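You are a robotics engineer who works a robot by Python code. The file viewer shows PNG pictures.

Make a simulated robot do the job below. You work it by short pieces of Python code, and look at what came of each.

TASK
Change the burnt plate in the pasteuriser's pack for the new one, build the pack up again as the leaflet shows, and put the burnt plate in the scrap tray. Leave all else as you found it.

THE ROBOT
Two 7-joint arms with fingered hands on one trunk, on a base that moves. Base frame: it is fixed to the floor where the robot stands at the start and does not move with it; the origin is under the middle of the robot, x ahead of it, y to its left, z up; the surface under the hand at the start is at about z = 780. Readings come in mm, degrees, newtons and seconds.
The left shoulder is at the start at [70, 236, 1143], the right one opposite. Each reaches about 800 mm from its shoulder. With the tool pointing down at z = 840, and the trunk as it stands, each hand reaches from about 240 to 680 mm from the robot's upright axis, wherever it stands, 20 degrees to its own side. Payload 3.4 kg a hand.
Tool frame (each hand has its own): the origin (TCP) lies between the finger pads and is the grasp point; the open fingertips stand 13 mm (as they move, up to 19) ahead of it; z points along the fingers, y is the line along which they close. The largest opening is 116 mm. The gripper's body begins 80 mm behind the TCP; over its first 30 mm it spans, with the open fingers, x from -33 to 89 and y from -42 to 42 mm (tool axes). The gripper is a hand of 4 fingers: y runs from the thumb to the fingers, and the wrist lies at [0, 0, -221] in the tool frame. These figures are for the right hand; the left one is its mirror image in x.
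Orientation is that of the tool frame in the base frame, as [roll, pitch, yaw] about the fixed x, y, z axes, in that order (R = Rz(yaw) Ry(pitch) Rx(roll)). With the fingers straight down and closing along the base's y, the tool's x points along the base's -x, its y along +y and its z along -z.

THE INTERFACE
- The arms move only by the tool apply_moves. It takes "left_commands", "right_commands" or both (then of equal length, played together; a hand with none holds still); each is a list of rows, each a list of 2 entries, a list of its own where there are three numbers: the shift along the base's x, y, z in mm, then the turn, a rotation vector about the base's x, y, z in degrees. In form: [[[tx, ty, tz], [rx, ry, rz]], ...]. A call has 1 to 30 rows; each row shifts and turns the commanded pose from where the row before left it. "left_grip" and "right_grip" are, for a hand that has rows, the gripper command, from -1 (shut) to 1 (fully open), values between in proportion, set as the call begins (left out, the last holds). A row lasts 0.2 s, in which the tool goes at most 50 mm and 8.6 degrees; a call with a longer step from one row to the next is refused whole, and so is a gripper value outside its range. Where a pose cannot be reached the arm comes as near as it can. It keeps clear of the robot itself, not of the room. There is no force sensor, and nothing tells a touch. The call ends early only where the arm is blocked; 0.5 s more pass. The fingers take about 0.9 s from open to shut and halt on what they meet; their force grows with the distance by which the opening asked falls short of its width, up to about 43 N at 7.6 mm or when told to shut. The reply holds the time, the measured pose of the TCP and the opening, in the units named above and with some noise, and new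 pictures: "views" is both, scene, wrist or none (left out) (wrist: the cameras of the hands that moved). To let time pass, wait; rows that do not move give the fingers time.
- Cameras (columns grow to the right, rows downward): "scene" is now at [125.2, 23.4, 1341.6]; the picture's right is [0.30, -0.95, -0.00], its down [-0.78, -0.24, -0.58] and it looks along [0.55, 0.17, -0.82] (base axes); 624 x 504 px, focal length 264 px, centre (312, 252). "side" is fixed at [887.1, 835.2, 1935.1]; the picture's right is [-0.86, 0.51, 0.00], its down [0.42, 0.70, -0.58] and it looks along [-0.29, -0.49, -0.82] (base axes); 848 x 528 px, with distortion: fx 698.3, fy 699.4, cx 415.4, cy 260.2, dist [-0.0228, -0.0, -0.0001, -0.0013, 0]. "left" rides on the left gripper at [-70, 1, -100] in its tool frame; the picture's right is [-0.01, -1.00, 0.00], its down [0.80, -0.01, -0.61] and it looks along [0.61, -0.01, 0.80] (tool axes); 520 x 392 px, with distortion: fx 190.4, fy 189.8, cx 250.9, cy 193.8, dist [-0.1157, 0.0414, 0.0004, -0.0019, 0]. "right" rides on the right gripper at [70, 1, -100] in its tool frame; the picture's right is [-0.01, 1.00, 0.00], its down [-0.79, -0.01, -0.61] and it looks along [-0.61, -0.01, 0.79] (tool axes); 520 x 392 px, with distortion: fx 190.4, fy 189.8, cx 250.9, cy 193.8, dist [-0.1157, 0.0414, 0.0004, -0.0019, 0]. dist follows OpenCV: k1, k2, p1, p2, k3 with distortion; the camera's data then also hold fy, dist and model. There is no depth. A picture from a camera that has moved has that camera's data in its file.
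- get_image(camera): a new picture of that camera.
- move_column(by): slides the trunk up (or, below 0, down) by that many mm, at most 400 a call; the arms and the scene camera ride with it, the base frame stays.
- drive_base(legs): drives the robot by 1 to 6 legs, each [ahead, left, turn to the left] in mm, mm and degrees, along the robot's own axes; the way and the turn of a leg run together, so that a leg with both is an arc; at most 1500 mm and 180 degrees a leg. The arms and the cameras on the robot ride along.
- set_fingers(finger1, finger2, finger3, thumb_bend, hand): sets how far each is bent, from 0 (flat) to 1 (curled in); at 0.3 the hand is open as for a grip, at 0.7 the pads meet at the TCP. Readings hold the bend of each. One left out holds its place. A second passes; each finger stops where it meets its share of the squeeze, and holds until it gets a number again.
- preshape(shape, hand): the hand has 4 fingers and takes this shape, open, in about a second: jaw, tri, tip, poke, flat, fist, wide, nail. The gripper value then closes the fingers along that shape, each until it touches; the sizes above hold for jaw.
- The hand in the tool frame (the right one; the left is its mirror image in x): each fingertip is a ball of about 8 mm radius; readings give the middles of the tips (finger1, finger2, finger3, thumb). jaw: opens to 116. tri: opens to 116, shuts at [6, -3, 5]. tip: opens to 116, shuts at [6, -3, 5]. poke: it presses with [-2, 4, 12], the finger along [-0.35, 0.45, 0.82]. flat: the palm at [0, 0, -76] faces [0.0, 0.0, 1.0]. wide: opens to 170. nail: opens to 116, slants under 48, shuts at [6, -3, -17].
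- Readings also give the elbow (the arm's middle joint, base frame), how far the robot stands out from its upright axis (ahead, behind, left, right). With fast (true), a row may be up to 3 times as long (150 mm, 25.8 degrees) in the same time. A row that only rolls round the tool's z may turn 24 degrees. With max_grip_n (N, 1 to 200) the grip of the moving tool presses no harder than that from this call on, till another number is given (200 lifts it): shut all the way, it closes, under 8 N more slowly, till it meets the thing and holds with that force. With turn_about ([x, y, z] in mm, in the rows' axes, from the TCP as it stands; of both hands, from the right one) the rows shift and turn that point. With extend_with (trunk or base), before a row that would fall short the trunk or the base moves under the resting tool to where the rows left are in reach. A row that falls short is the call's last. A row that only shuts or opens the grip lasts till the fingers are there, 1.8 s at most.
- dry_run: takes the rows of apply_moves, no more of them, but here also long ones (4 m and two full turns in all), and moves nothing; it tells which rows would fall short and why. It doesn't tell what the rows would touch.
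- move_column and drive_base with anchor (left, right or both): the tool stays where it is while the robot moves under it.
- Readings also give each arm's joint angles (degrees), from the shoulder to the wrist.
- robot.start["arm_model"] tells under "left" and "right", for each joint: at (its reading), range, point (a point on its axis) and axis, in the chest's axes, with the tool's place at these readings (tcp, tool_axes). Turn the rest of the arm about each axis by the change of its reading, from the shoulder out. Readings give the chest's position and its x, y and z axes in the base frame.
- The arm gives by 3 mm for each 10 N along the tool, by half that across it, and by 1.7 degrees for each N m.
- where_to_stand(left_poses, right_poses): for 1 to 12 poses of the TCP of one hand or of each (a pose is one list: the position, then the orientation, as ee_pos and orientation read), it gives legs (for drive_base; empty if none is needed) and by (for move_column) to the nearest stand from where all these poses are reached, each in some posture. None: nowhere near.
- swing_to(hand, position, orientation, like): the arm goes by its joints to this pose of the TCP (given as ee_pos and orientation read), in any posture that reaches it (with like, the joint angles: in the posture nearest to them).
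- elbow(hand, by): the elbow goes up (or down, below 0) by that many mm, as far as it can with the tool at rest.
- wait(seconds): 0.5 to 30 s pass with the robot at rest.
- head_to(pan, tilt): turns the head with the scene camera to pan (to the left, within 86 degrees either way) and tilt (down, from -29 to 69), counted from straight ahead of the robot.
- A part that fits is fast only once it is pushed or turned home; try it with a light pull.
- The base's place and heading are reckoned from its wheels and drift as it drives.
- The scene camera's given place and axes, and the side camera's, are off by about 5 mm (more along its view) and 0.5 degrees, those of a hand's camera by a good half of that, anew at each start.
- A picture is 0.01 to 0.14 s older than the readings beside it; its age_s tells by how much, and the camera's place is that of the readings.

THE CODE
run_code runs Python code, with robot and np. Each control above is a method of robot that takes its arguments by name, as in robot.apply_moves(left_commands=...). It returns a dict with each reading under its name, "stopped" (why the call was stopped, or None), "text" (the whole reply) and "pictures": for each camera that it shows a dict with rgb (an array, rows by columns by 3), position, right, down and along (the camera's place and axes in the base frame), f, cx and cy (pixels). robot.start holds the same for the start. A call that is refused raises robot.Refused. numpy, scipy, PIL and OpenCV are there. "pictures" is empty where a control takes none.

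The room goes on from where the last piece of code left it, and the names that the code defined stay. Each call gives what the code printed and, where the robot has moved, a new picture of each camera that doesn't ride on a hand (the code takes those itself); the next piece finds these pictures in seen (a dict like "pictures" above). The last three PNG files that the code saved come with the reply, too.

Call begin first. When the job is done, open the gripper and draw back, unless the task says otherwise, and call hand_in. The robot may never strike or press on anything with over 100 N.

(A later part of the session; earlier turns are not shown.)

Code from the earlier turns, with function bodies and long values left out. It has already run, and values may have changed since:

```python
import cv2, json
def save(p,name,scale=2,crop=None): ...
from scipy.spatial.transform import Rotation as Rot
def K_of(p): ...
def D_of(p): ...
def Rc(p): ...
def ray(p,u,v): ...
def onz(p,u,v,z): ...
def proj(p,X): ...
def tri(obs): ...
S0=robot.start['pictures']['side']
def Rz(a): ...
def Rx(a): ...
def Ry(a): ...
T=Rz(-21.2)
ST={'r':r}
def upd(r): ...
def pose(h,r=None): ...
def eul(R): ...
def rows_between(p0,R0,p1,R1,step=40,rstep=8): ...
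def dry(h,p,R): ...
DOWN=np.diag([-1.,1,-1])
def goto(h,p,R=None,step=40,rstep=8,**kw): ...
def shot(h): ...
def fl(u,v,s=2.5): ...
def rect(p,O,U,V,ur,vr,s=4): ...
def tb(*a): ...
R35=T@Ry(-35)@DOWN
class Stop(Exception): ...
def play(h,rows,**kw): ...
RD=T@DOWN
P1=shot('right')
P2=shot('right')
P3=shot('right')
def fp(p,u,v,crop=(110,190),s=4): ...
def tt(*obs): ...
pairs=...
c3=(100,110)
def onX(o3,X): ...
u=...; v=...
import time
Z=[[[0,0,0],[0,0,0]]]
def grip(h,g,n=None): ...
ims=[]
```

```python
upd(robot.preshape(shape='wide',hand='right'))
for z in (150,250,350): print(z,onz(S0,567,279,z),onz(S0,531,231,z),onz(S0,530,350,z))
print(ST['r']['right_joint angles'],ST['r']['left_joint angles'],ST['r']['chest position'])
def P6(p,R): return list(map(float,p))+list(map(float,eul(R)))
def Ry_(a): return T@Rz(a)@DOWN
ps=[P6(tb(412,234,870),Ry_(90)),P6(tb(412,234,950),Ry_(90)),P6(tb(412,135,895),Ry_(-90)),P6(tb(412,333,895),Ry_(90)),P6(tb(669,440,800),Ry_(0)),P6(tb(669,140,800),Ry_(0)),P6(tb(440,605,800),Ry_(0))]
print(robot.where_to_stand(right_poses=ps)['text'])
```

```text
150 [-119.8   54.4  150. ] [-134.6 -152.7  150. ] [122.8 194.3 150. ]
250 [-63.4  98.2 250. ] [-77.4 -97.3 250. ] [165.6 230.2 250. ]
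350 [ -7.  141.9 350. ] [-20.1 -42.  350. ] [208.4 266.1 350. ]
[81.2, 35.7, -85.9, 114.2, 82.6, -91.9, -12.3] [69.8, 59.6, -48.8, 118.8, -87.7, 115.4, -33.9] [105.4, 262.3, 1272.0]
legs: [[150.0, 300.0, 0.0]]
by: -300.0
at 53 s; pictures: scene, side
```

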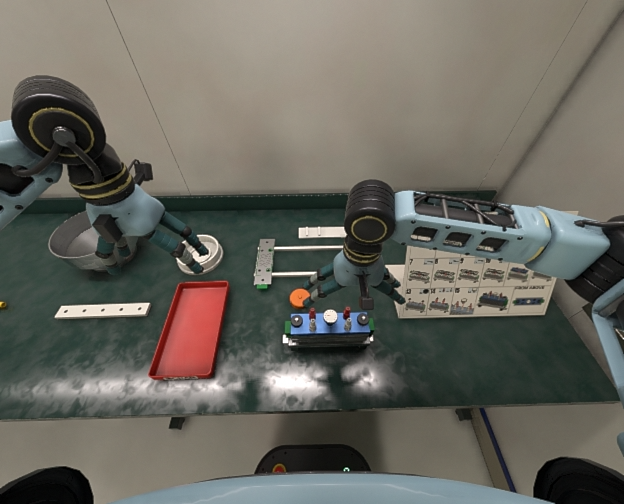

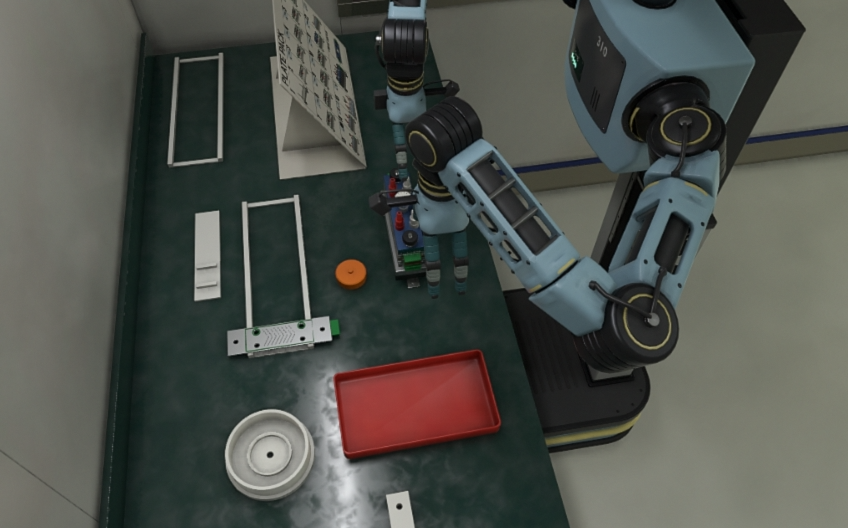

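```python
r=upd(robot.drive_base(legs=[[117,139,0]])); print(r['stopped'],r['robot x, y, heading'],T.T@r['chest position'])
if r['stopped']: raise Stop()
goto('left',tb(480,760,1146))
r=upd(robot.move_column(by=50))
print(T.T@pose('right')[0],T.T@pose('left')[0])
goto('right',tb(455,238,1000),RD)
def jj(h='right'): return ST['r'][h+'_joint angles']
print(jj(),T.T@ST['r']['right_elbow'])
def snap(h='right'):
    r=robot.get_image(camera=h); p=r['pictures'][h]
    return p
print(robot.get_image(camera='right')['text'])
for yaw in (90,-90,150,-150): print(yaw,dry('right',tb(430,238,1000),Ry_(yaw)))
r=upd(robot.head_to(pan=-25,tilt=62))
```

```text
None [260.7, 349.7, -21.7] [ 118.7  422.  1272.7]
goto err left [-4.2  0.   1.1] 0.0
[ 515.7  337.4 1070.7] [ 476.3  758.6 1197.6]
[71.3, 60.6, -91.6, 131.3, 71.1, -82.5, -18.6] [ 332.8  -41.4 1269.1]
taken
90 every row is in reach
right fingertips at the last pose, as now bent (base frame): [[392.0, 84.0, 1015.0], [409.0, 119.0, 1013.0], [583.0, 51.0, 1015.0], [569.0, 16.0, 1015.0]]
-90 every row is in reach
right fingertips at the last pose, as now bent (base frame): [[583.0, 51.0, 1015.0], [566.0, 17.0, 1013.0], [392.0, 85.0, 1015.0], [406.0, 120.0, 1015.0]]
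150 every row is in reach
right fingertips at the last pose, as now bent (base frame): [[425.0, -6.0, 1015.0], [404.0, 26.0, 1013.0], [550.0, 143.0, 1015.0], [574.0, 113.0, 1015.0]]
-150 every row is in reach
right fingertips at the last pose, as now bent (base frame): [[521.0, -22.0, 1015.0], [483.0, -25.0, 1013.0], [454.0, 159.0, 1015.0], [492.0, 165.0, 1015.0]]
at 61 s; pictures: scene, side
```

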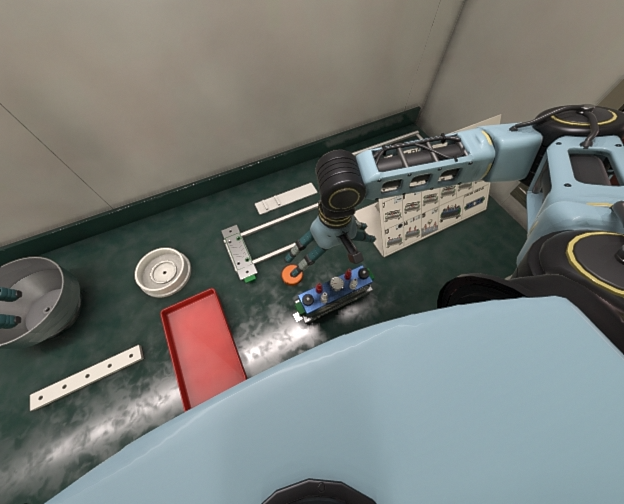

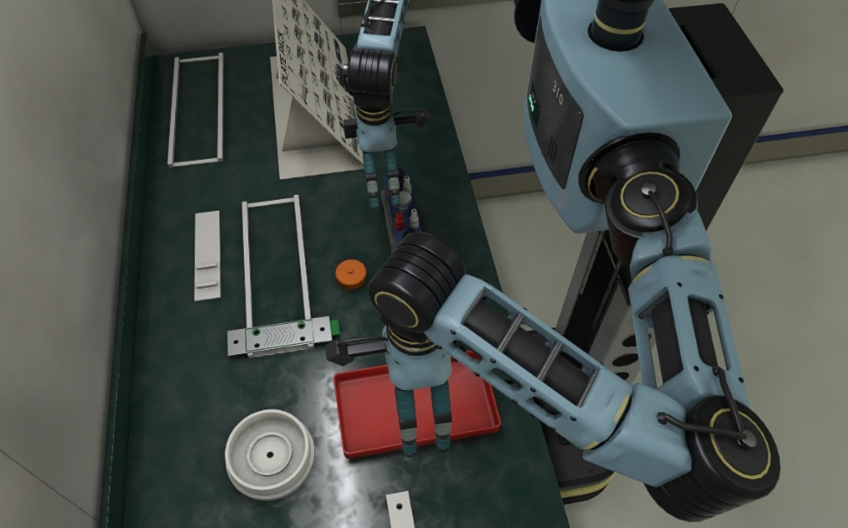

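```python
V=[]
for yaw,z,off in [(0,960,15),(45,950,0),(90,960,-10),(135,950,10),(170,990,0),(90,1010,30),(0,1010,40),(-45,950,5),(-90,955,-10),(-135,960,0)]:
    R=Ry_(yaw); p=tb(412,234,z)-R[:,0]*off
    if yaw==90 and z==1010: pass
    goto('right',p,R)
    upd(robot.wait(seconds=0.5))
    V.append(shot('right')); print(yaw,jj()[-1],end='; ')
goto('right',tb(412,234,990),Ry_(0))
def topview(p,z,xr=(370,455),yr=(120,350),s=4):
    # table frame: picture right = -Y', up = +X'
    return rect(p,np.array([0,0,z],float),T@np.array([0,-1.,0]),T@np.array([1.,0,0]),(-yr[1],-yr[0]),xr,s)
ims=[topview(p,920,s=2.5) for p in V]
save(np.vstack([np.hstack(ims[i:i+2]) for i in range(0,10,2)]),'a.png',1)
```

```text
0 -15.1; 45 -57.2; 90 -104.3; 135 -143.0; 170 -172.3; 90 -93.5; 0 -15.5; -45 34.2; -90 81.6; -135 123.5; goto err right [-1.7  2.  -1.6] 0.3
at 90 s; pictures: scene, side, a.png
```

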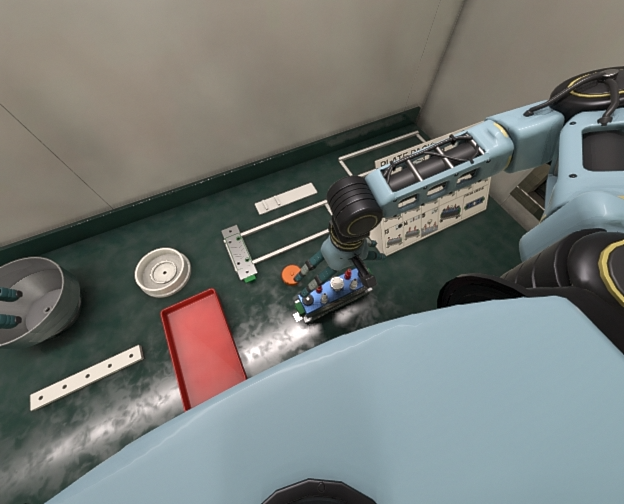

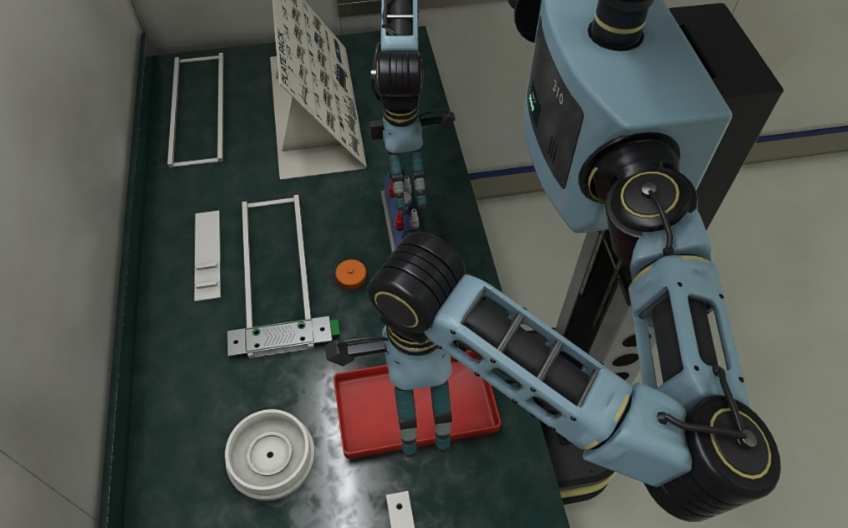

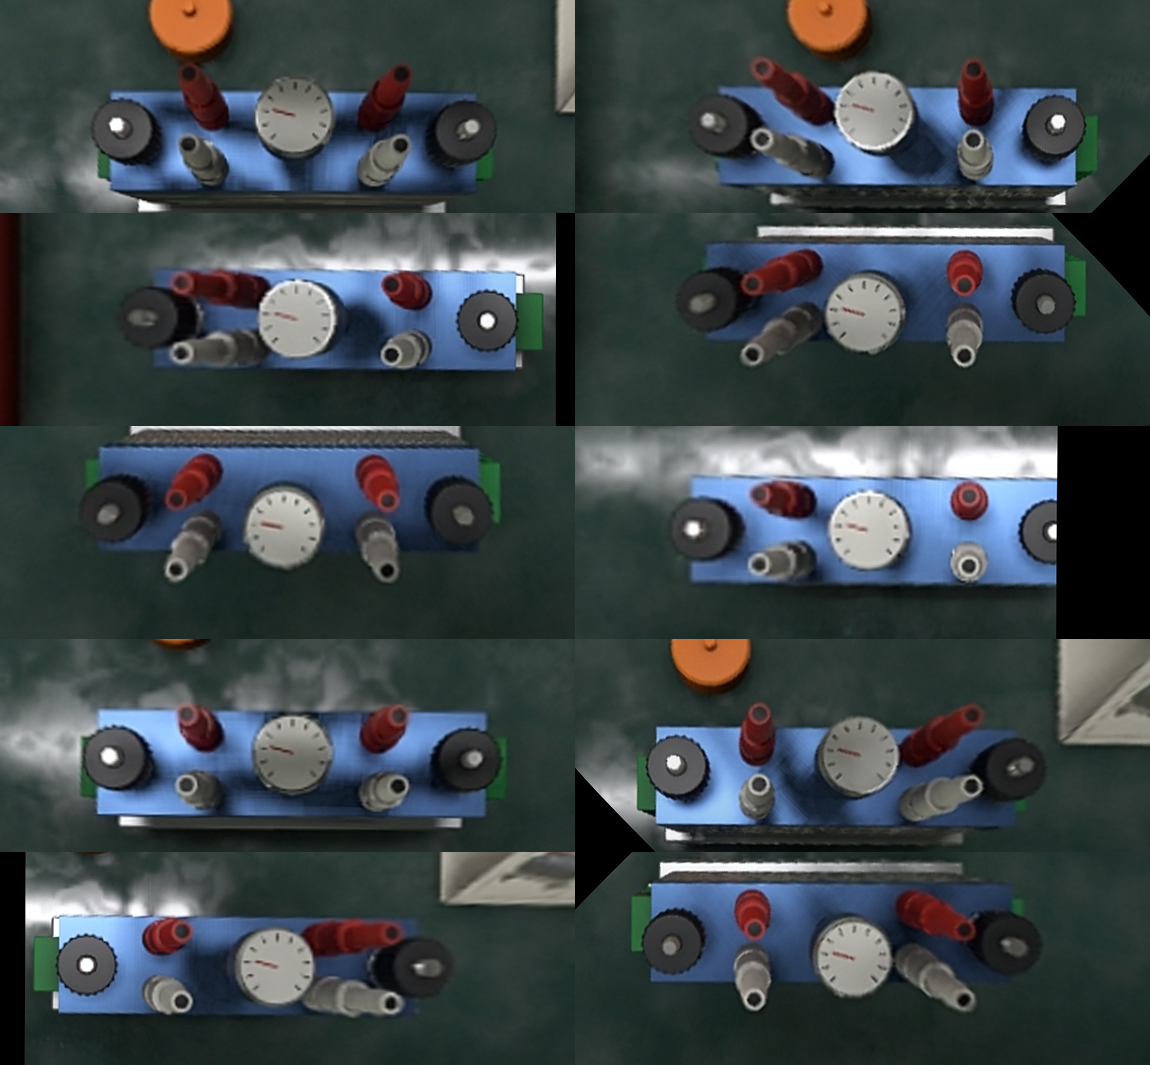

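```python
from scipy.optimize import least_squares
for R,p in [(T@Ry(-30)@DOWN,tb(405,234,975)),(T@Rx(-28)@Rz(-90)@DOWN,tb(412,250,985)),(T@Rx(28)@Rz(90)@DOWN,tb(412,220,985))]:
    goto('right',tb(430,234,1000),Ry_(0))
    print(dry('right',p,R)[:60]); 
    goto('right',p,R); upd(robot.wait(seconds=0.5)); V.append(shot('right'))
goto('right',tb(430,234,1000),Ry_(0))
def px2tab(u,v,z,xr,yr,s): return np.array([xr[1]-v/s, yr[1]-u/s, z])
def find_hole(p,c,rad,win=4.5,s=8,ring=1.5,dark=True):
    # dark disc of radius rad near table point c
    h=win+rad+ring+1; xr=(c[0]-h,c[0]+h); yr=(c[1]-h,c[1]+h)
    im=topview(p,c[2],xr,yr,s).astype('f4').max(2)
    n=int((rad+ring)*s); yy,xx=np.mgrid[-n:n+1,-n:n+1]/s; rr=np.hypot(xx,yy)
    a=(rr<rad-0.3); b=(rr>rad+0.3)&(rr<rad+ring)
    k=(b/b.sum()-a/a.sum()).astype('f4')
    if not dark: k=-k
    m=cv2.matchTemplate(np.log(im+15),k,cv2.TM_CCORR); _,mx,_,loc=cv2.minMaxLoc(m)
    return px2tab(loc[0]+n,loc[1]+n,c[2],xr,yr,s),mx
NZ=[np.array(a) for a in [(423,276.5,920),(423,192,920),(395,276.5,920),(395,192,920)]]
OBS=[]
for i,p in enumerate(V):
    o=[]
    for j,c in enumerate(NZ):
        X,m=find_hole(p,c,2.6,win=5); OBS.append((i,j,proj(p,T@X)[0])); o.append((X[:2].round(1).tolist(),round(m,2)))
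    print(i,o)
ims=[topview(p,876.3,s=2.5) for p in V[:1]+V[10:]]
save(np.vstack([np.hstack(ims[i:i+2]) for i in range(0,4,2)]),'a.png',1)
```

```text
right hand would fall short: row 2, 3, 4 (row 2: joint 4 at 
goto err right [18.3 -6.5 18. ] 20.2
every row is in reach
right fingertips at the last pose, as 
every row is in reach
right fingertips at the last pose, as 
0 [([425.6, 274.6], 0.69), ([425.4, 189.7], 0.71), ([397.5, 275.0], 1.08), ([397.0, 189.8], 1.28)]
1 [([427.8, 275.4], 0.47), ([427.4, 190.7], 0.75), ([399.5, 275.4], 0.99), ([399.1, 191.0], 1.18)]
2 [([420.1, 278.6], 0.53), ([426.5, 193.7], 0.88), ([399.1, 277.6], 1.09), ([398.4, 193.6], 1.49)]
3 [([426.7, 279.2], 0.66), ([426.2, 194.5], 0.83), ([398.6, 279.2], 1.28), ([398.0, 194.5], 1.42)]
4 [([425.8, 279.6], 0.62), ([425.4, 195.0], 0.66), ([397.7, 279.7], 1.22), ([397.4, 195.2], 1.5)]
5 [([427.8, 277.1], 0.58), ([427.1, 192.5], 0.61), ([399.7, 276.6], 0.98), ([399.1, 192.6], 1.19)]
6 [([425.1, 275.8], 0.49), ([424.5, 190.4], 0.55), ([396.7, 275.7], 0.93), ([396.4, 191.0], 1.42)]
7 [([425.2, 276.4], 0.55), ([424.6, 191.4], 0.58), ([397.1, 276.5], 0.97), ([396.4, 191.6], 1.31)]
8 [([423.5, 277.4], 0.73), ([422.7, 193.6], 0.55), ([395.4, 277.6], 1.27), ([394.6, 193.8], 1.37)]
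9 [([424.2, 278.4], 0.71), ([424.0, 194.5], 0.74), ([396.2, 278.5], 1.36), ([396.0, 194.7], 1.42)]
10 [([425.4, 274.7], 0.5), ([424.8, 190.5], 0.57), ([397.4, 275.0], 0.93), ([397.0, 190.7], 1.21)]
11 [([423.2, 278.1], 0.8), ([422.5, 194.1], 0.4), ([395.1, 278.4], 1.48), ([394.6, 194.6], 1.11)]
12 [([427.6, 277.4], 0.35), ([427.4, 193.6], 0.68), ([399.5, 277.4], 1.05), ([398.8, 193.4], 1.18)]
at 107 s; pictures: scene, side, a.png
```

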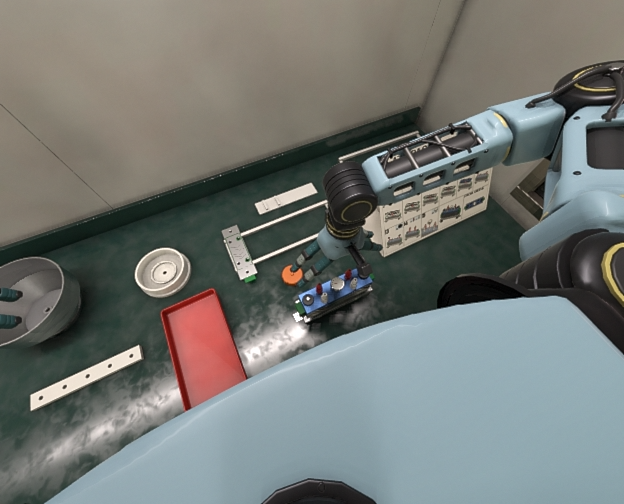

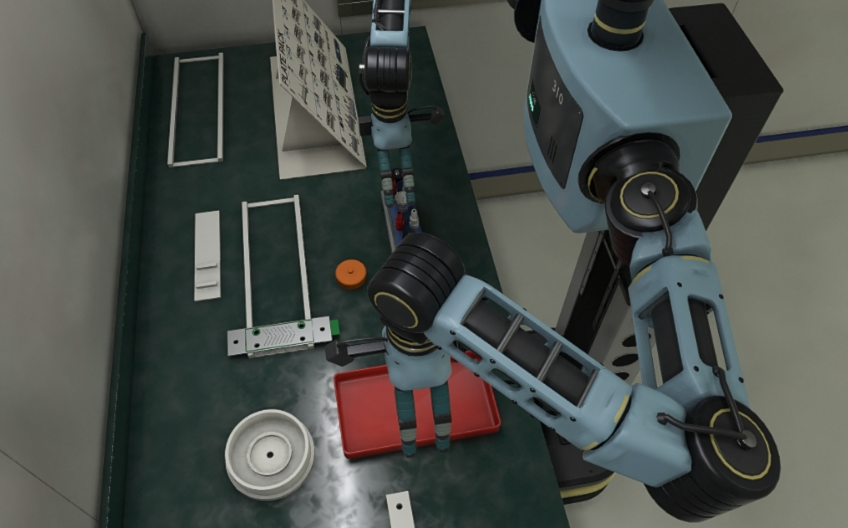

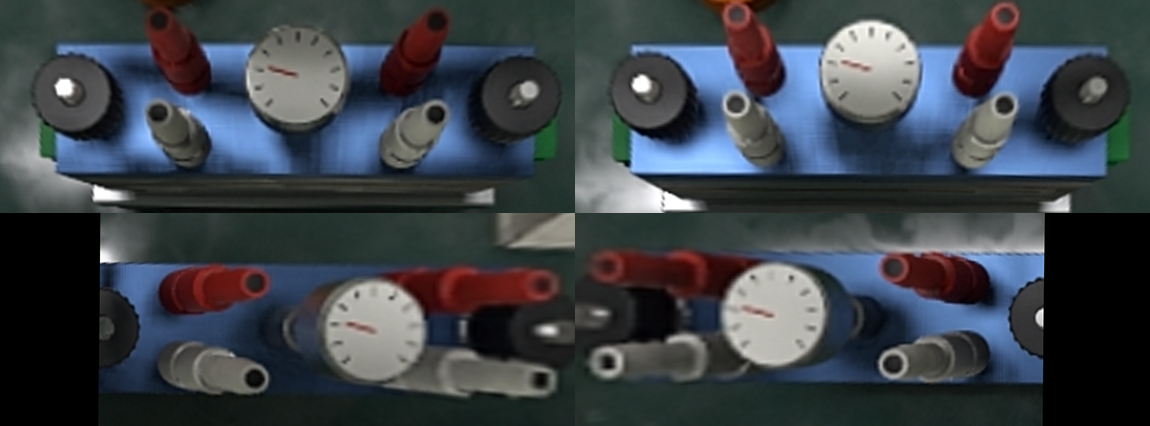

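```python
from scipy.ndimage import gaussian_filter1d
def corr(p,c):
    q=dict(p); R=Rc(p); U,_,Vt=np.linalg.svd(R); R=U@Vt
    q['position']=p['position']+R@c[:3]; R2=R@Rot.from_rotvec(c[3:6],degrees=True).as_matrix()
    q['right'],q['down'],q['along']=R2.T; return q
OB=[o for o in OBS if not (o[0]==2 and o[1]==0)]
EO=[]
cx,cy=411.5,234.7
for i,p in enumerate(V[:11]):
    cam=T.T@p['position']; s=6; xr=(375,450); yr=(125,345)
    im=topview(p,876.3,xr,yr,s).astype(float); bl=(im[...,2]-im[...,0])/(1+0*im[...,0])
    for ax,sg in [(0,1),(0,-1),(1,1),(1,-1)]:
        half=(25.5,95)[ax]; c0=(cx,cy)[ax]
        if sg*(cam[ax]-c0)>half-2: continue
        for t in ([-92,-60,-22,22,60,92] if ax==0 else [-22.5,22.5]):
            if ax==0:
                u=int((yr[1]-(cy+t))*s); v0=int((xr[1]-(cx+sg*half))*s); pr=bl[v0-30:v0+31,u-4:u+5].mean(1)
            else:
                v=int((xr[1]-(cx+t))*s); u0=int((yr[1]-(cy+sg*half))*s); pr=bl[v-3:v+4,u0-30:u0+31].mean(0)
            if sg<0: pr=pr[::-1]
            if pr[-8:].mean()<45 or abs(pr[:8].mean())>18: continue
            mid=(pr[-8:].mean()+pr[:8].mean())/2; k=np.argmax(pr>mid); kk=k-1+(mid-pr[k-1])/(pr[k]-pr[k-1]); kk=(kk-30)*sg
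            X=px2tab(u,v0+kk,876.3,xr,yr,s) if ax==0 else px2tab(u0+kk,v,876.3,xr,yr,s)
            EO.append((i,ax,sg,proj(p,T@X)[0]))
print(len(EO))
def res(x):
    c=x[:6]; N=x[6:18].reshape(4,3); px,py,ya,zt,hw,hl=x[18:24]
    Q=[corr(p,c) for p in V]; out=[]
    for i,j,uv in OB: out+=list(proj(Q[i],T@N[j])[0]-uv)
    for i,ax,sg,uv in EO:
        X=Rz(-ya)@(T.T@onz(Q[i],*uv,zt)-[px,py,0]); out.append((sg*X[ax]-(hw,hl)[ax])*0.8)
    out+=list(c[:3]/2.5*0.3)+list(c[3:]/0.3*0.3)
    return np.array(out)
x0=np.r_[np.zeros(6),np.ravel(NZ),cx,cy,0,876.3,25.5,95]
sol=least_squares(res,x0,loss='soft_l1',f_scale=0.4)
np.set_printoptions(precision=2,suppress=True)
print(sol.x[:6],sol.x[6:18].reshape(4,3),sol.x[18:],np.median(abs(sol.fun)),np.sort(abs(sol.fun))[-8:])
print(np.sqrt(np.diag(np.linalg.inv(sol.jac.T@sol.jac)))*0.3)
CC={'right':sol.x[:6].copy(),'left':np.zeros(6)}
def shot(h): return corr(robot.get_image(camera=h)['pictures'][h],CC[h])
VC=[corr(p,CC['right']) for p in V]
ims=[topview(p,895,s=2.5) for p in VC[:10]]
save(np.vstack([np.hstack(ims[i:i+2]) for i in range(0,10,2)]),'a.png',1)
```

```text
74
[ 2.39 -1.8   0.56 -0.53 -0.2   0.31] [[425.78 277.23 919.94]
 [424.66 193.05 920.2 ]
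 [397.75 277.52 919.72]
 [396.68 193.37 919.96]] [411.21 235.26  -0.78 877.68  25.46  94.23] 0.2676458941542137 [1.13 1.14 1.16 1.23 1.3  1.45 1.46 1.47]
[0.34 0.34 0.51 0.1  0.14 0.12 0.15 0.17 0.43 0.16 0.16 0.43 0.15 0.19
 0.44 0.17 0.16 0.41 0.08 0.1  0.17 0.56 0.11 0.23]
at 107 s; pictures: a.png
```

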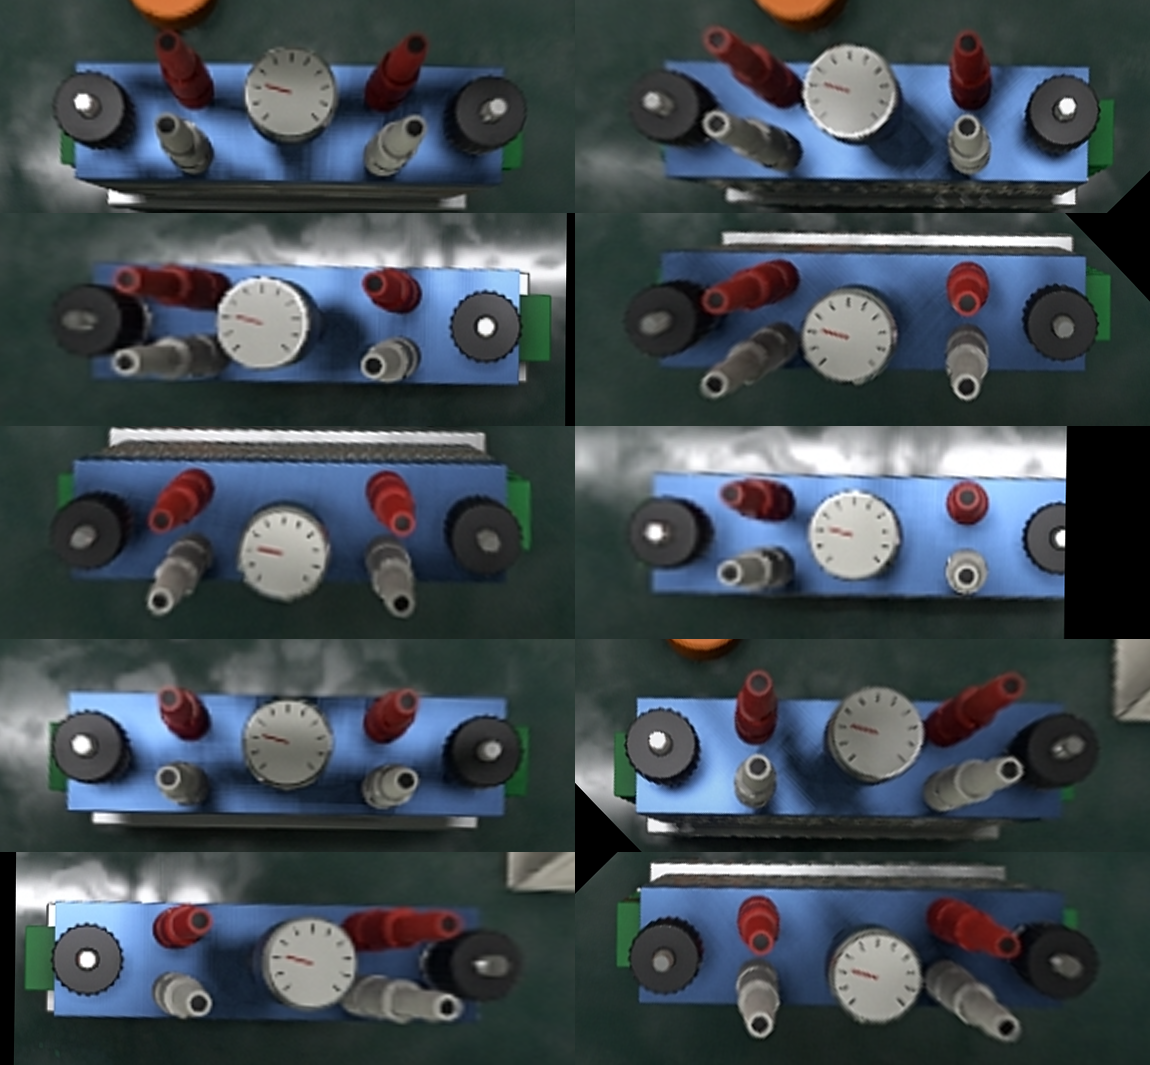

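```python
pcw=T@np.array([411.2,235.3,0]); T=Rz(-21.95); RD=T@DOWN
PC=T.T@pcw; print(PC)
NR=PC+[0,-80,0]; NL=PC+[0,80,0]
def meas(h='right',n=2):
    ps=[];Rs=[]
    for i in range(n):
        upd(robot.wait(seconds=0.5)); p,R=pose(h); ps.append(p);Rs.append(R)
    return np.mean(ps,0),Rot.from_matrix(Rs).mean().as_matrix()
CMD={}
def sync(h='right'): CMD[h]=meas(h,3)
def mv(p,R=None,h='right',step=30,rstep=8,**kw):
    p0,R0=CMD[h]
    if R is None: R=R0
    p=np.array(p,float)
    try: r=play(h,rows_between(p0,R0,p,R,step,rstep),**kw)
    except Stop:
        CMD[h]=pose(h); raise
    if 'out of reach' in r['text'] or 'short by' in r['text']:
        CMD[h]=pose(h); raise Stop(r['text'][r['text'].find('out of reach')-12:][:300])
    CMD[h]=(p,R); return r
def err(h='right',m=None):
    p,R=m or pose(h); return T.T@(p-CMD[h][0]),T.T@Rot.from_matrix(R@CMD[h][1].T).as_rotvec(degrees=True)
upd(robot.preshape(shape='jaw',hand='right'))
sync()
def G(w): return (w+1)/58.5-1
def nutpose(N,z,yaw):
    R=Ry_(yaw); return tb(N[0],N[1],z)-R[:,0]*19,R
mv(*nutpose(NR,960,-90),right_grip=G(40))
print(err())
for i in range(5): upd(robot.wait(seconds=0.5)); print(err())
mv(*nutpose(NR,925,-90),step=10); print(err())
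for i in range(3): upd(robot.wait(seconds=0.5)); print(err())
print(ST['r']['right_grip_width'],jj())
save(shot('right')['rgb'][::-1,::-1],'a.png',3,(110,90,430,392))
```

```text
[408.08 240.66   0.  ]
(array([-0.42, -0.98, -0.2 ]), array([ 0.2 , -0.  , -0.25]))
(array([-0.48, -1.11,  0.1 ]), array([ 0.1 , -0.  , -0.25]))
(array([-0.48, -1.11,  0.1 ]), array([ 0.1 , -0.  , -0.15]))
(array([-0.48, -1.11,  0.1 ]), array([ 0.1 , -0.  , -0.15]))
(array([-0.48, -1.11,  0.1 ]), array([ 0.1 , -0.  , -0.15]))
(array([-0.48, -1.11,  0.1 ]), array([ 0.1 , -0.  , -0.25]))
(array([-1.67, -0.3 ,  0.7 ]), array([ 0.1 ,  0.1 , -0.25]))
(array([-1.67, -0.3 ,  0.9 ]), array([ 0.1 , -0.  , -0.15]))
(array([-1.67, -0.3 ,  1.  ]), array([ 0.1 , -0.  , -0.25]))
(array([-1.67, -0.3 ,  1.  ]), array([ 0.1 , -0.  , -0.25]))
39.8 [78.6, 79.8, -117.7, 131.9, 60.2, -63.5, 60.1]
at 117 s; pictures: scene, side, a.png
```

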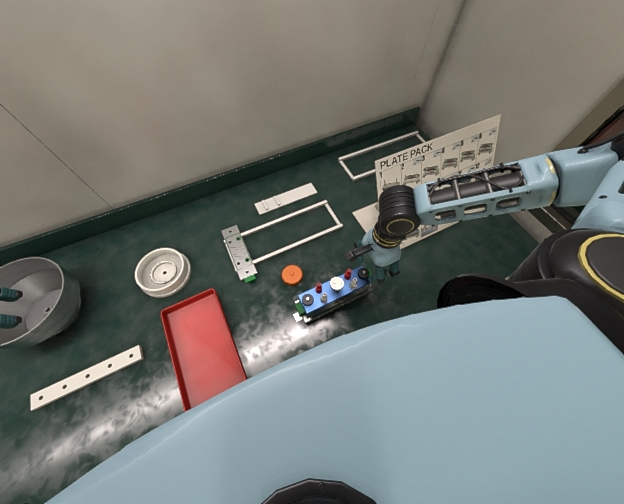

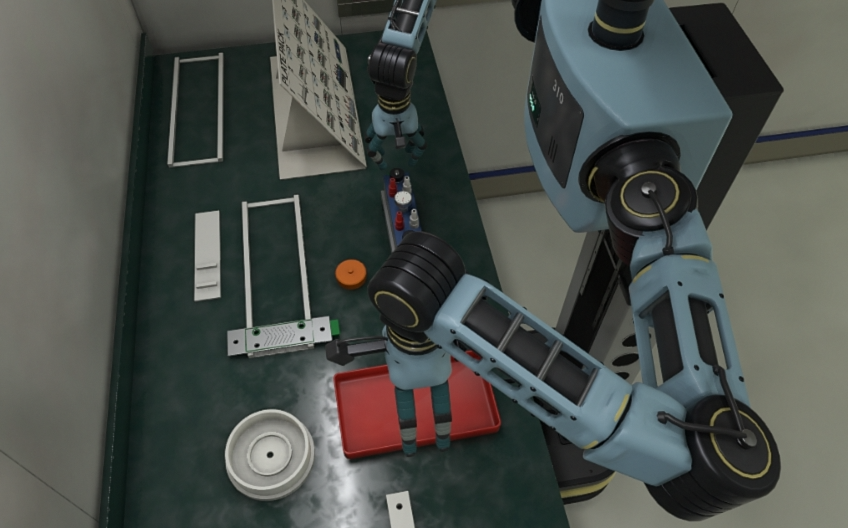

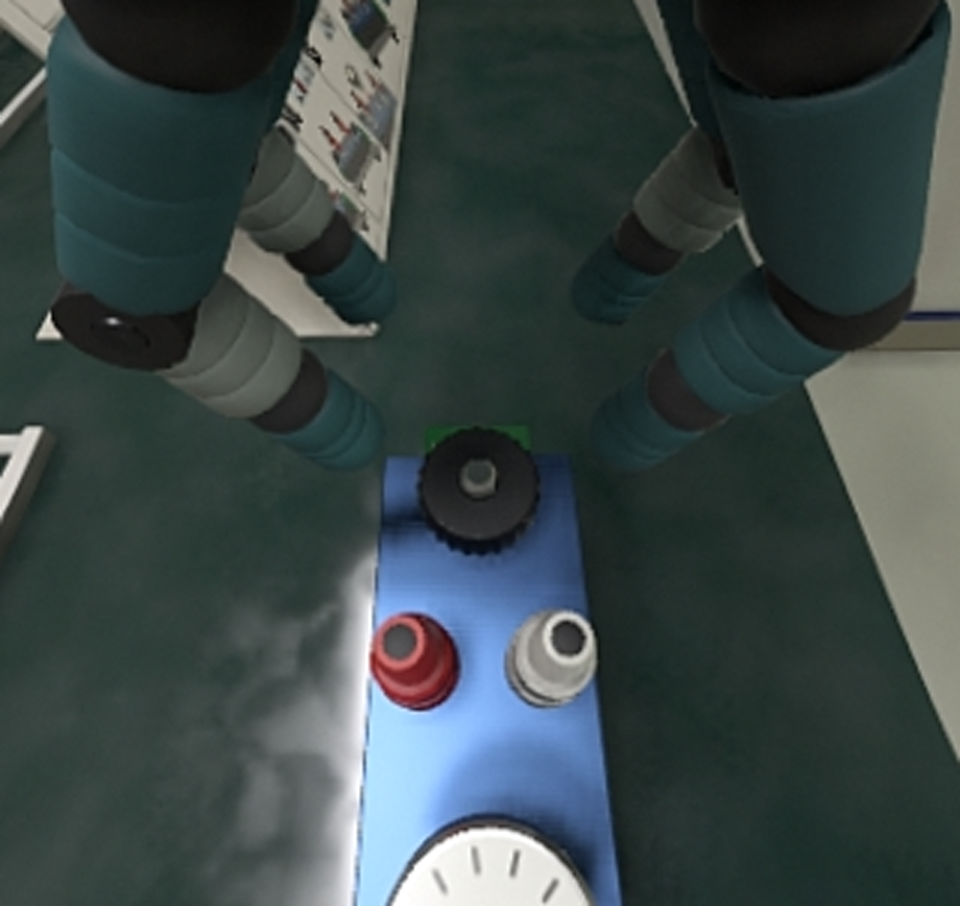

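```python
def shift(d,rv=(0,0,0),h='right',step=30,**kw):
    p,R=CMD[h]; return mv(p+np.array(d,float),Rot.from_rotvec(rv,degrees=True).as_matrix()@R,h,step=step,**kw)
def fine(p,R,h='right',tol=0.35,n=5,gain=0.9):
    for i in range(n):
        p1,R1=pose(h); e=p-p1; er=Rot.from_matrix(R@R1.T).as_rotvec(degrees=True)
        if np.linalg.norm(e)<tol and np.linalg.norm(er)<0.2: break
        if np.linalg.norm(e)>5: raise Stop('fine: too far %s'%e)
        shift(e*gain,er*gain,h)
    p1,R1=pose(h); return T.T@(p1-p),T.T@Rot.from_matrix(R1@R.T).as_rotvec(degrees=True)
def tips(h='right'):
    p,R=pose(h); return (np.array(ST['r'][h+'_fingertips'])@R.T+p)@T
def orbit(deg,dz=0,h='right',off=19,**kw):
    p,R=CMD[h]; a=R[:,0]*off; n=int(np.ceil(abs(deg)/8.4))
    rows=[[[0,0,dz/n],[0,0,deg/n]]]*n
    try: r=play(h,rows,turn_about=a.tolist(),**kw)
    except Stop:
        CMD[h]=pose(h); raise
    if 'short by' in r['text']: CMD[h]=pose(h); raise Stop(r['text'])
    CMD[h]=(p+a-Rz(deg)@a+[0,0,dz],Rz(deg)@R); return r
def axis_now(off=19):
    p,R=pose('right'); return T.T@(p+R[:,0]*off)
def nutimg(p,N,z,s=8,h=22): return topview(p,z,(N[0]-h,N[0]+h),(N[1]-h,N[1]+h),s)
mv(*nutpose(NR,895.5,-90),step=8); print(fine(*nutpose(NR,895.5,-90)))
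A0=shot('right')
orbit(-40); print(axis_now(),NR)
r=grip('right',-1,25); print(r['right_grip_width'],r['right_fingertips'],axis_now())
A1=shot('right')
save(np.hstack([a['rgb'][::-1,::-1][150:330,170:370] for a in (A0,A1)]),'a.png',3)
```

```text
(array([-0.14, -1.41, -0.1 ]), array([-0.2 ,  0.  , -0.15]))
[409.31 159.8  894.57] [408.08 160.66   0.  ]
21.4 [[19.3, 21.4, 4.1], [-19.3, 12.8, 4.7], [-18.4, -13.3, 4.8], [18.9, -22.0, 4.8]] [409.05 159.62 894.37]
at 125 s; pictures: scene, side, a.png
```

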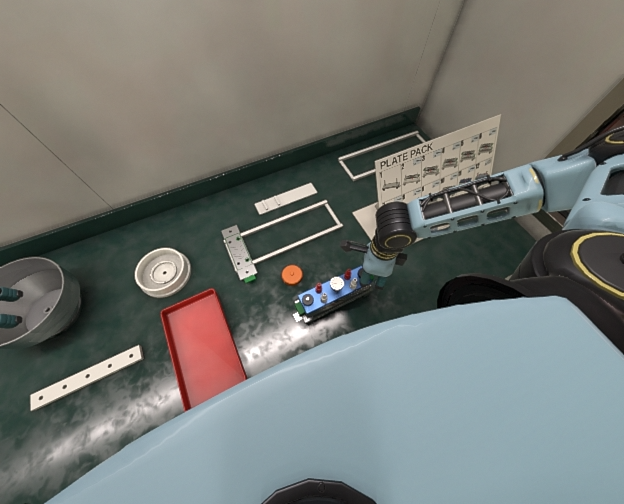

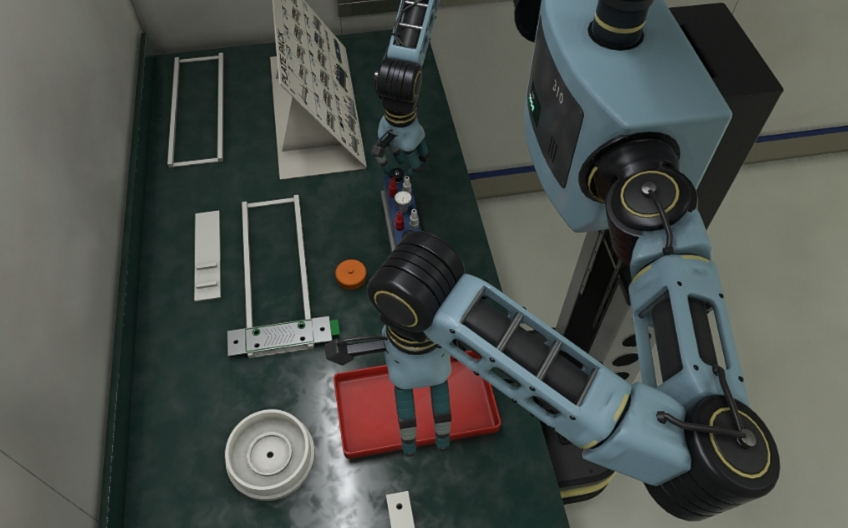

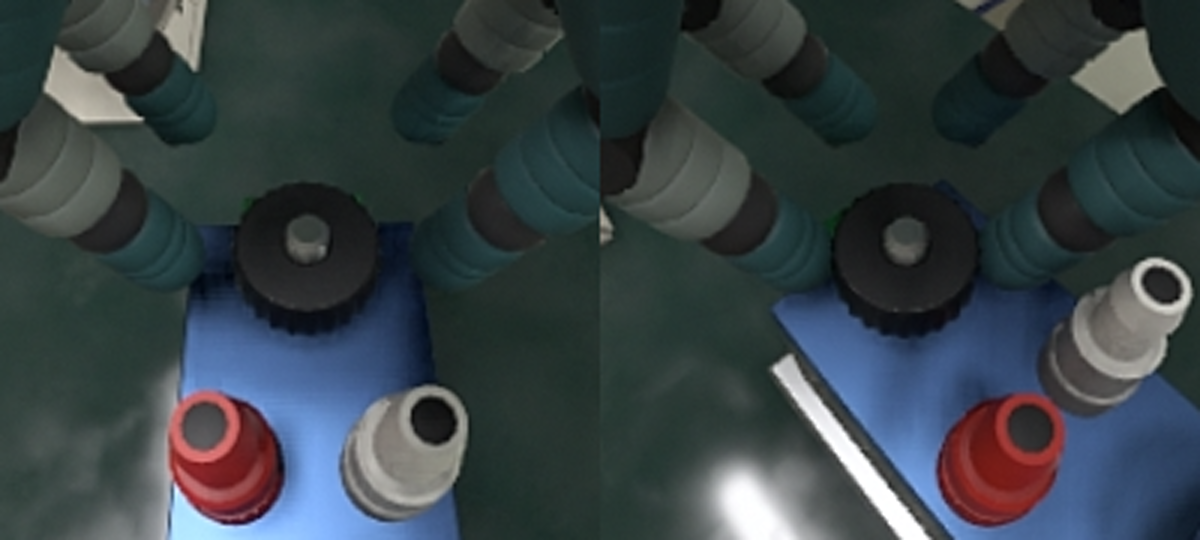

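```python
ims=[A1]
for k in range(3):
    r=orbit((5,15,60)[k]); print(r['right_grip_width'],r['right_fingertips'],axis_now(),err()); ims.append(shot('right'))
save(np.vstack([np.hstack([a['rgb'][::-1,::-1][195:280,215:330] for a in ims[i:i+2]]) for i in (0,2)]),'a.png',5)
```

```text
15.3 [[18.2, 20.4, 5.1], [-19.4, 5.2, 3.7], [-19.2, -5.9, 3.6], [19.2, -18.9, 4.4]] [408.36 158.88 896.6 ] (array([-0.43, -1.67,  1.28]), array([ 0.09, -0.03, -0.29]))
15.3 [[18.2, 20.4, 5.1], [-19.4, 5.2, 3.7], [-19.2, -5.9, 3.6], [19.2, -18.9, 4.4]] [407.52 159.6  895.2 ] (array([-1.29, -0.98, -0.02]), array([-0.19,  0.1 , -0.29]))
15.3 [[18.2, 20.4, 5.1], [-19.4, 5.2, 3.7], [-19.2, -5.9, 3.6], [19.2, -18.9, 4.4]] [408.42 158.67 896.73] (array([-0.42, -2.04,  1.48]), array([-0.04, -0.13, -0.49]))
at 129 s; pictures: scene, side, a.png
```

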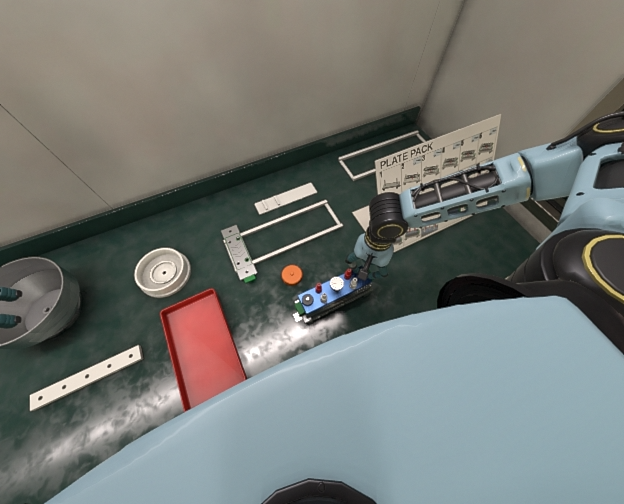

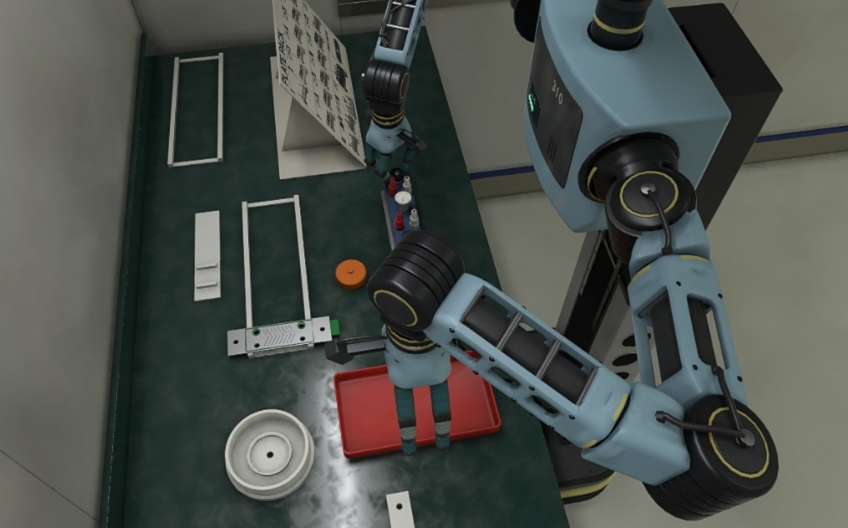

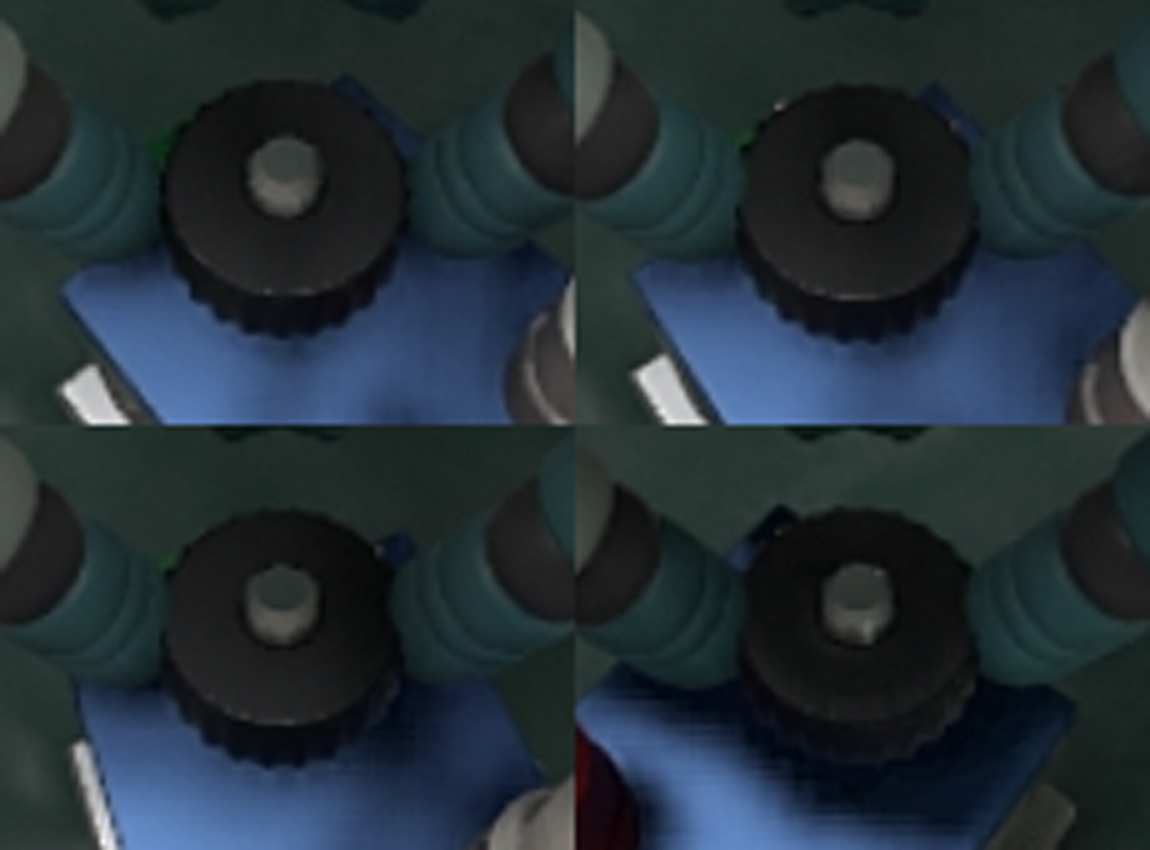

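```python
def stroke(sign,dz=0,amp=80,wopen=37,wshut=17,n=25,log=True):
    # hand stands at the end of a stroke, shut
    grip('right',G(wopen)); orbit(-sign*amp)
    r=grip('right',G(wshut),n); r=play('right',Z*2)
    f0=np.array(r['right_fingertips'])
    r=orbit(sign*amp,dz); f=np.array(r['right_fingertips'])
    if log: print('gap %.1f %.1f'%(f0[0,1]-f0[3,1]-16,f[0,1]-f[3,1]-16),f[[0,3]].ravel(),'axis',axis_now(),'err',err()[0],err()[1][2].round(2))
    return r
t0=time.time()
for k in range(4): stroke(1)
print(time.time()-t0)
A2=shot('right')
grip('right',G(38)); orbit(-40); A3=shot('right')
save(np.hstack([a['rgb'][::-1,::-1][195:290,215:330] for a in (A0,A3)]),'a.png',5)
```

```text
gap 22.3 21.9 [ 20.3  19.1   5.   19.3 -18.8   3.3] axis [408.08 157.84 895.47] err [-0.66 -2.79  0.08] -0.09
gap 23.0 24.1 [ 18.7  20.2   4.9  17.9 -19.9   4.1] axis [408.79 158.57 895.8 ] err [ 0.02 -2.08  0.48] -0.19
gap 25.3 23.2 [ 19.8  19.7   4.5  17.4 -19.5   4.2] axis [407.45 158.97 895.83] err [-1.24 -1.62  0.48] 0.11
gap 23.7 23.7 [ 19.3  20.6   3.7  17.6 -19.1   3.9] axis [407.43 159.19 895.3 ] err [-1.32 -1.43  0.08] -0.09
84.87714791297913
at 167 s; pictures: scene, side, a.png
```

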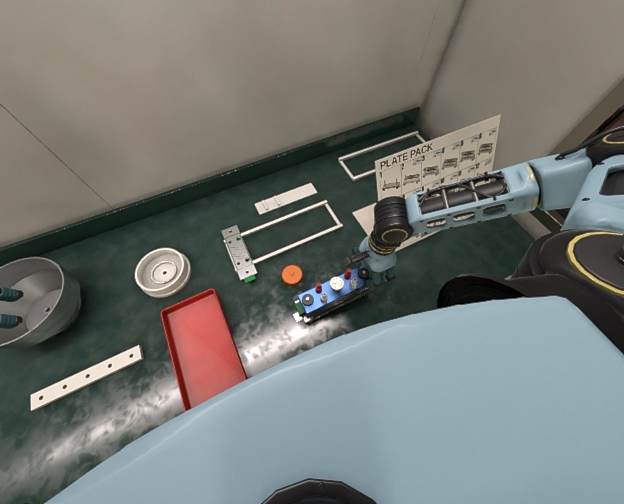

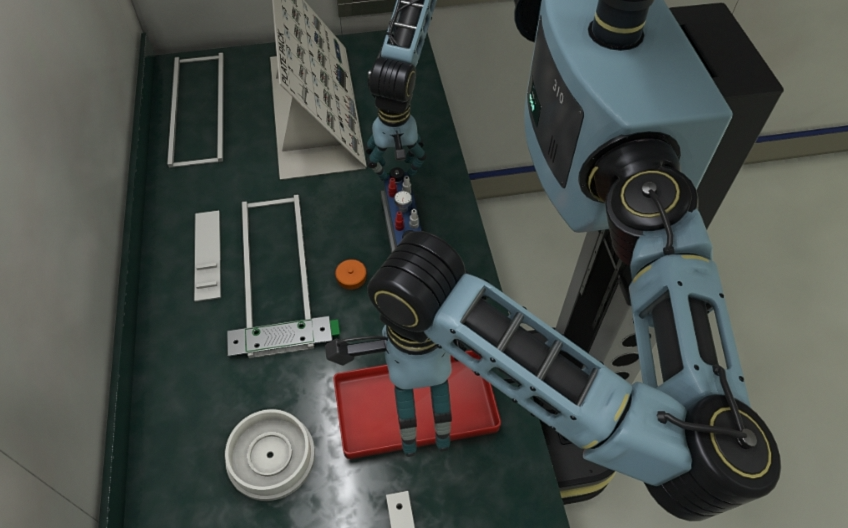

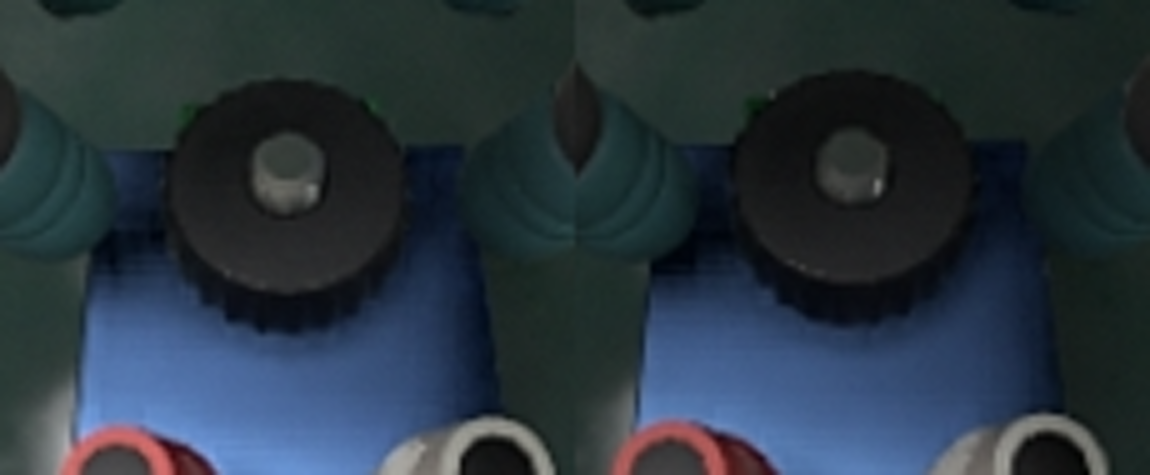

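```python
def cross(im,pts,col=(255,255,0),r=6):
    im=im.copy()
    for u,v in pts:
        u=int(round(u));v=int(round(v)); cv2.line(im,(u-r,v),(u+r,v),col,1); cv2.line(im,(u,v-r),(u,v+r),col,1)
    return im
def bright(im,g=0.6): return (255*(im/255.)**g).astype('u1')
def nutshow(p,N,z,s=8,h=20):
    im=bright(nutimg(p,N,z,s,h)); im=cross(im,[(h*s,h*s)]); cv2.circle(im,(h*s,h*s),int(13.5*s),(255,255,0),1); return im
save(np.vstack([np.hstack([nutshow(a,NR,z) for a in (A0,A1,A2,A3)]) for z in (901.5,895.5)]),'a.png',1)
print(err())
r=grip('right',G(17),25); r=play('right',Z*2); print(axis_now())
for k in range(2):
    shift([0,0,2]); print(axis_now(),err()[0],np.array(ST['r']['right_fingertips'])[[0,3]].ravel())
A4=shot('right'); shift([0,0,-4]); print(axis_now())
save(np.hstack([a['rgb'][::-1,::-1][195:290,215:330] for a in (A3,A4)]),'b.png',5)
```

```text
(array([-0.77,  0.39,  0.58]), array([-0.01, -0.17, -0.08]))
[407.95 160.91 895.33]
[408.01 161.04 895.8 ] [-0.68  0.43 -1.42] [ 18.4  20.    5.7  17.9 -19.1   3.8]
[406.36 160.05 897.07] [-2.33 -0.56 -2.12] [ 18.4  20.    5.7  17.9 -19.1   3.8]
[406.94 160.81 895.  ]
at 171 s; pictures: scene, side, a.png, b.png
```

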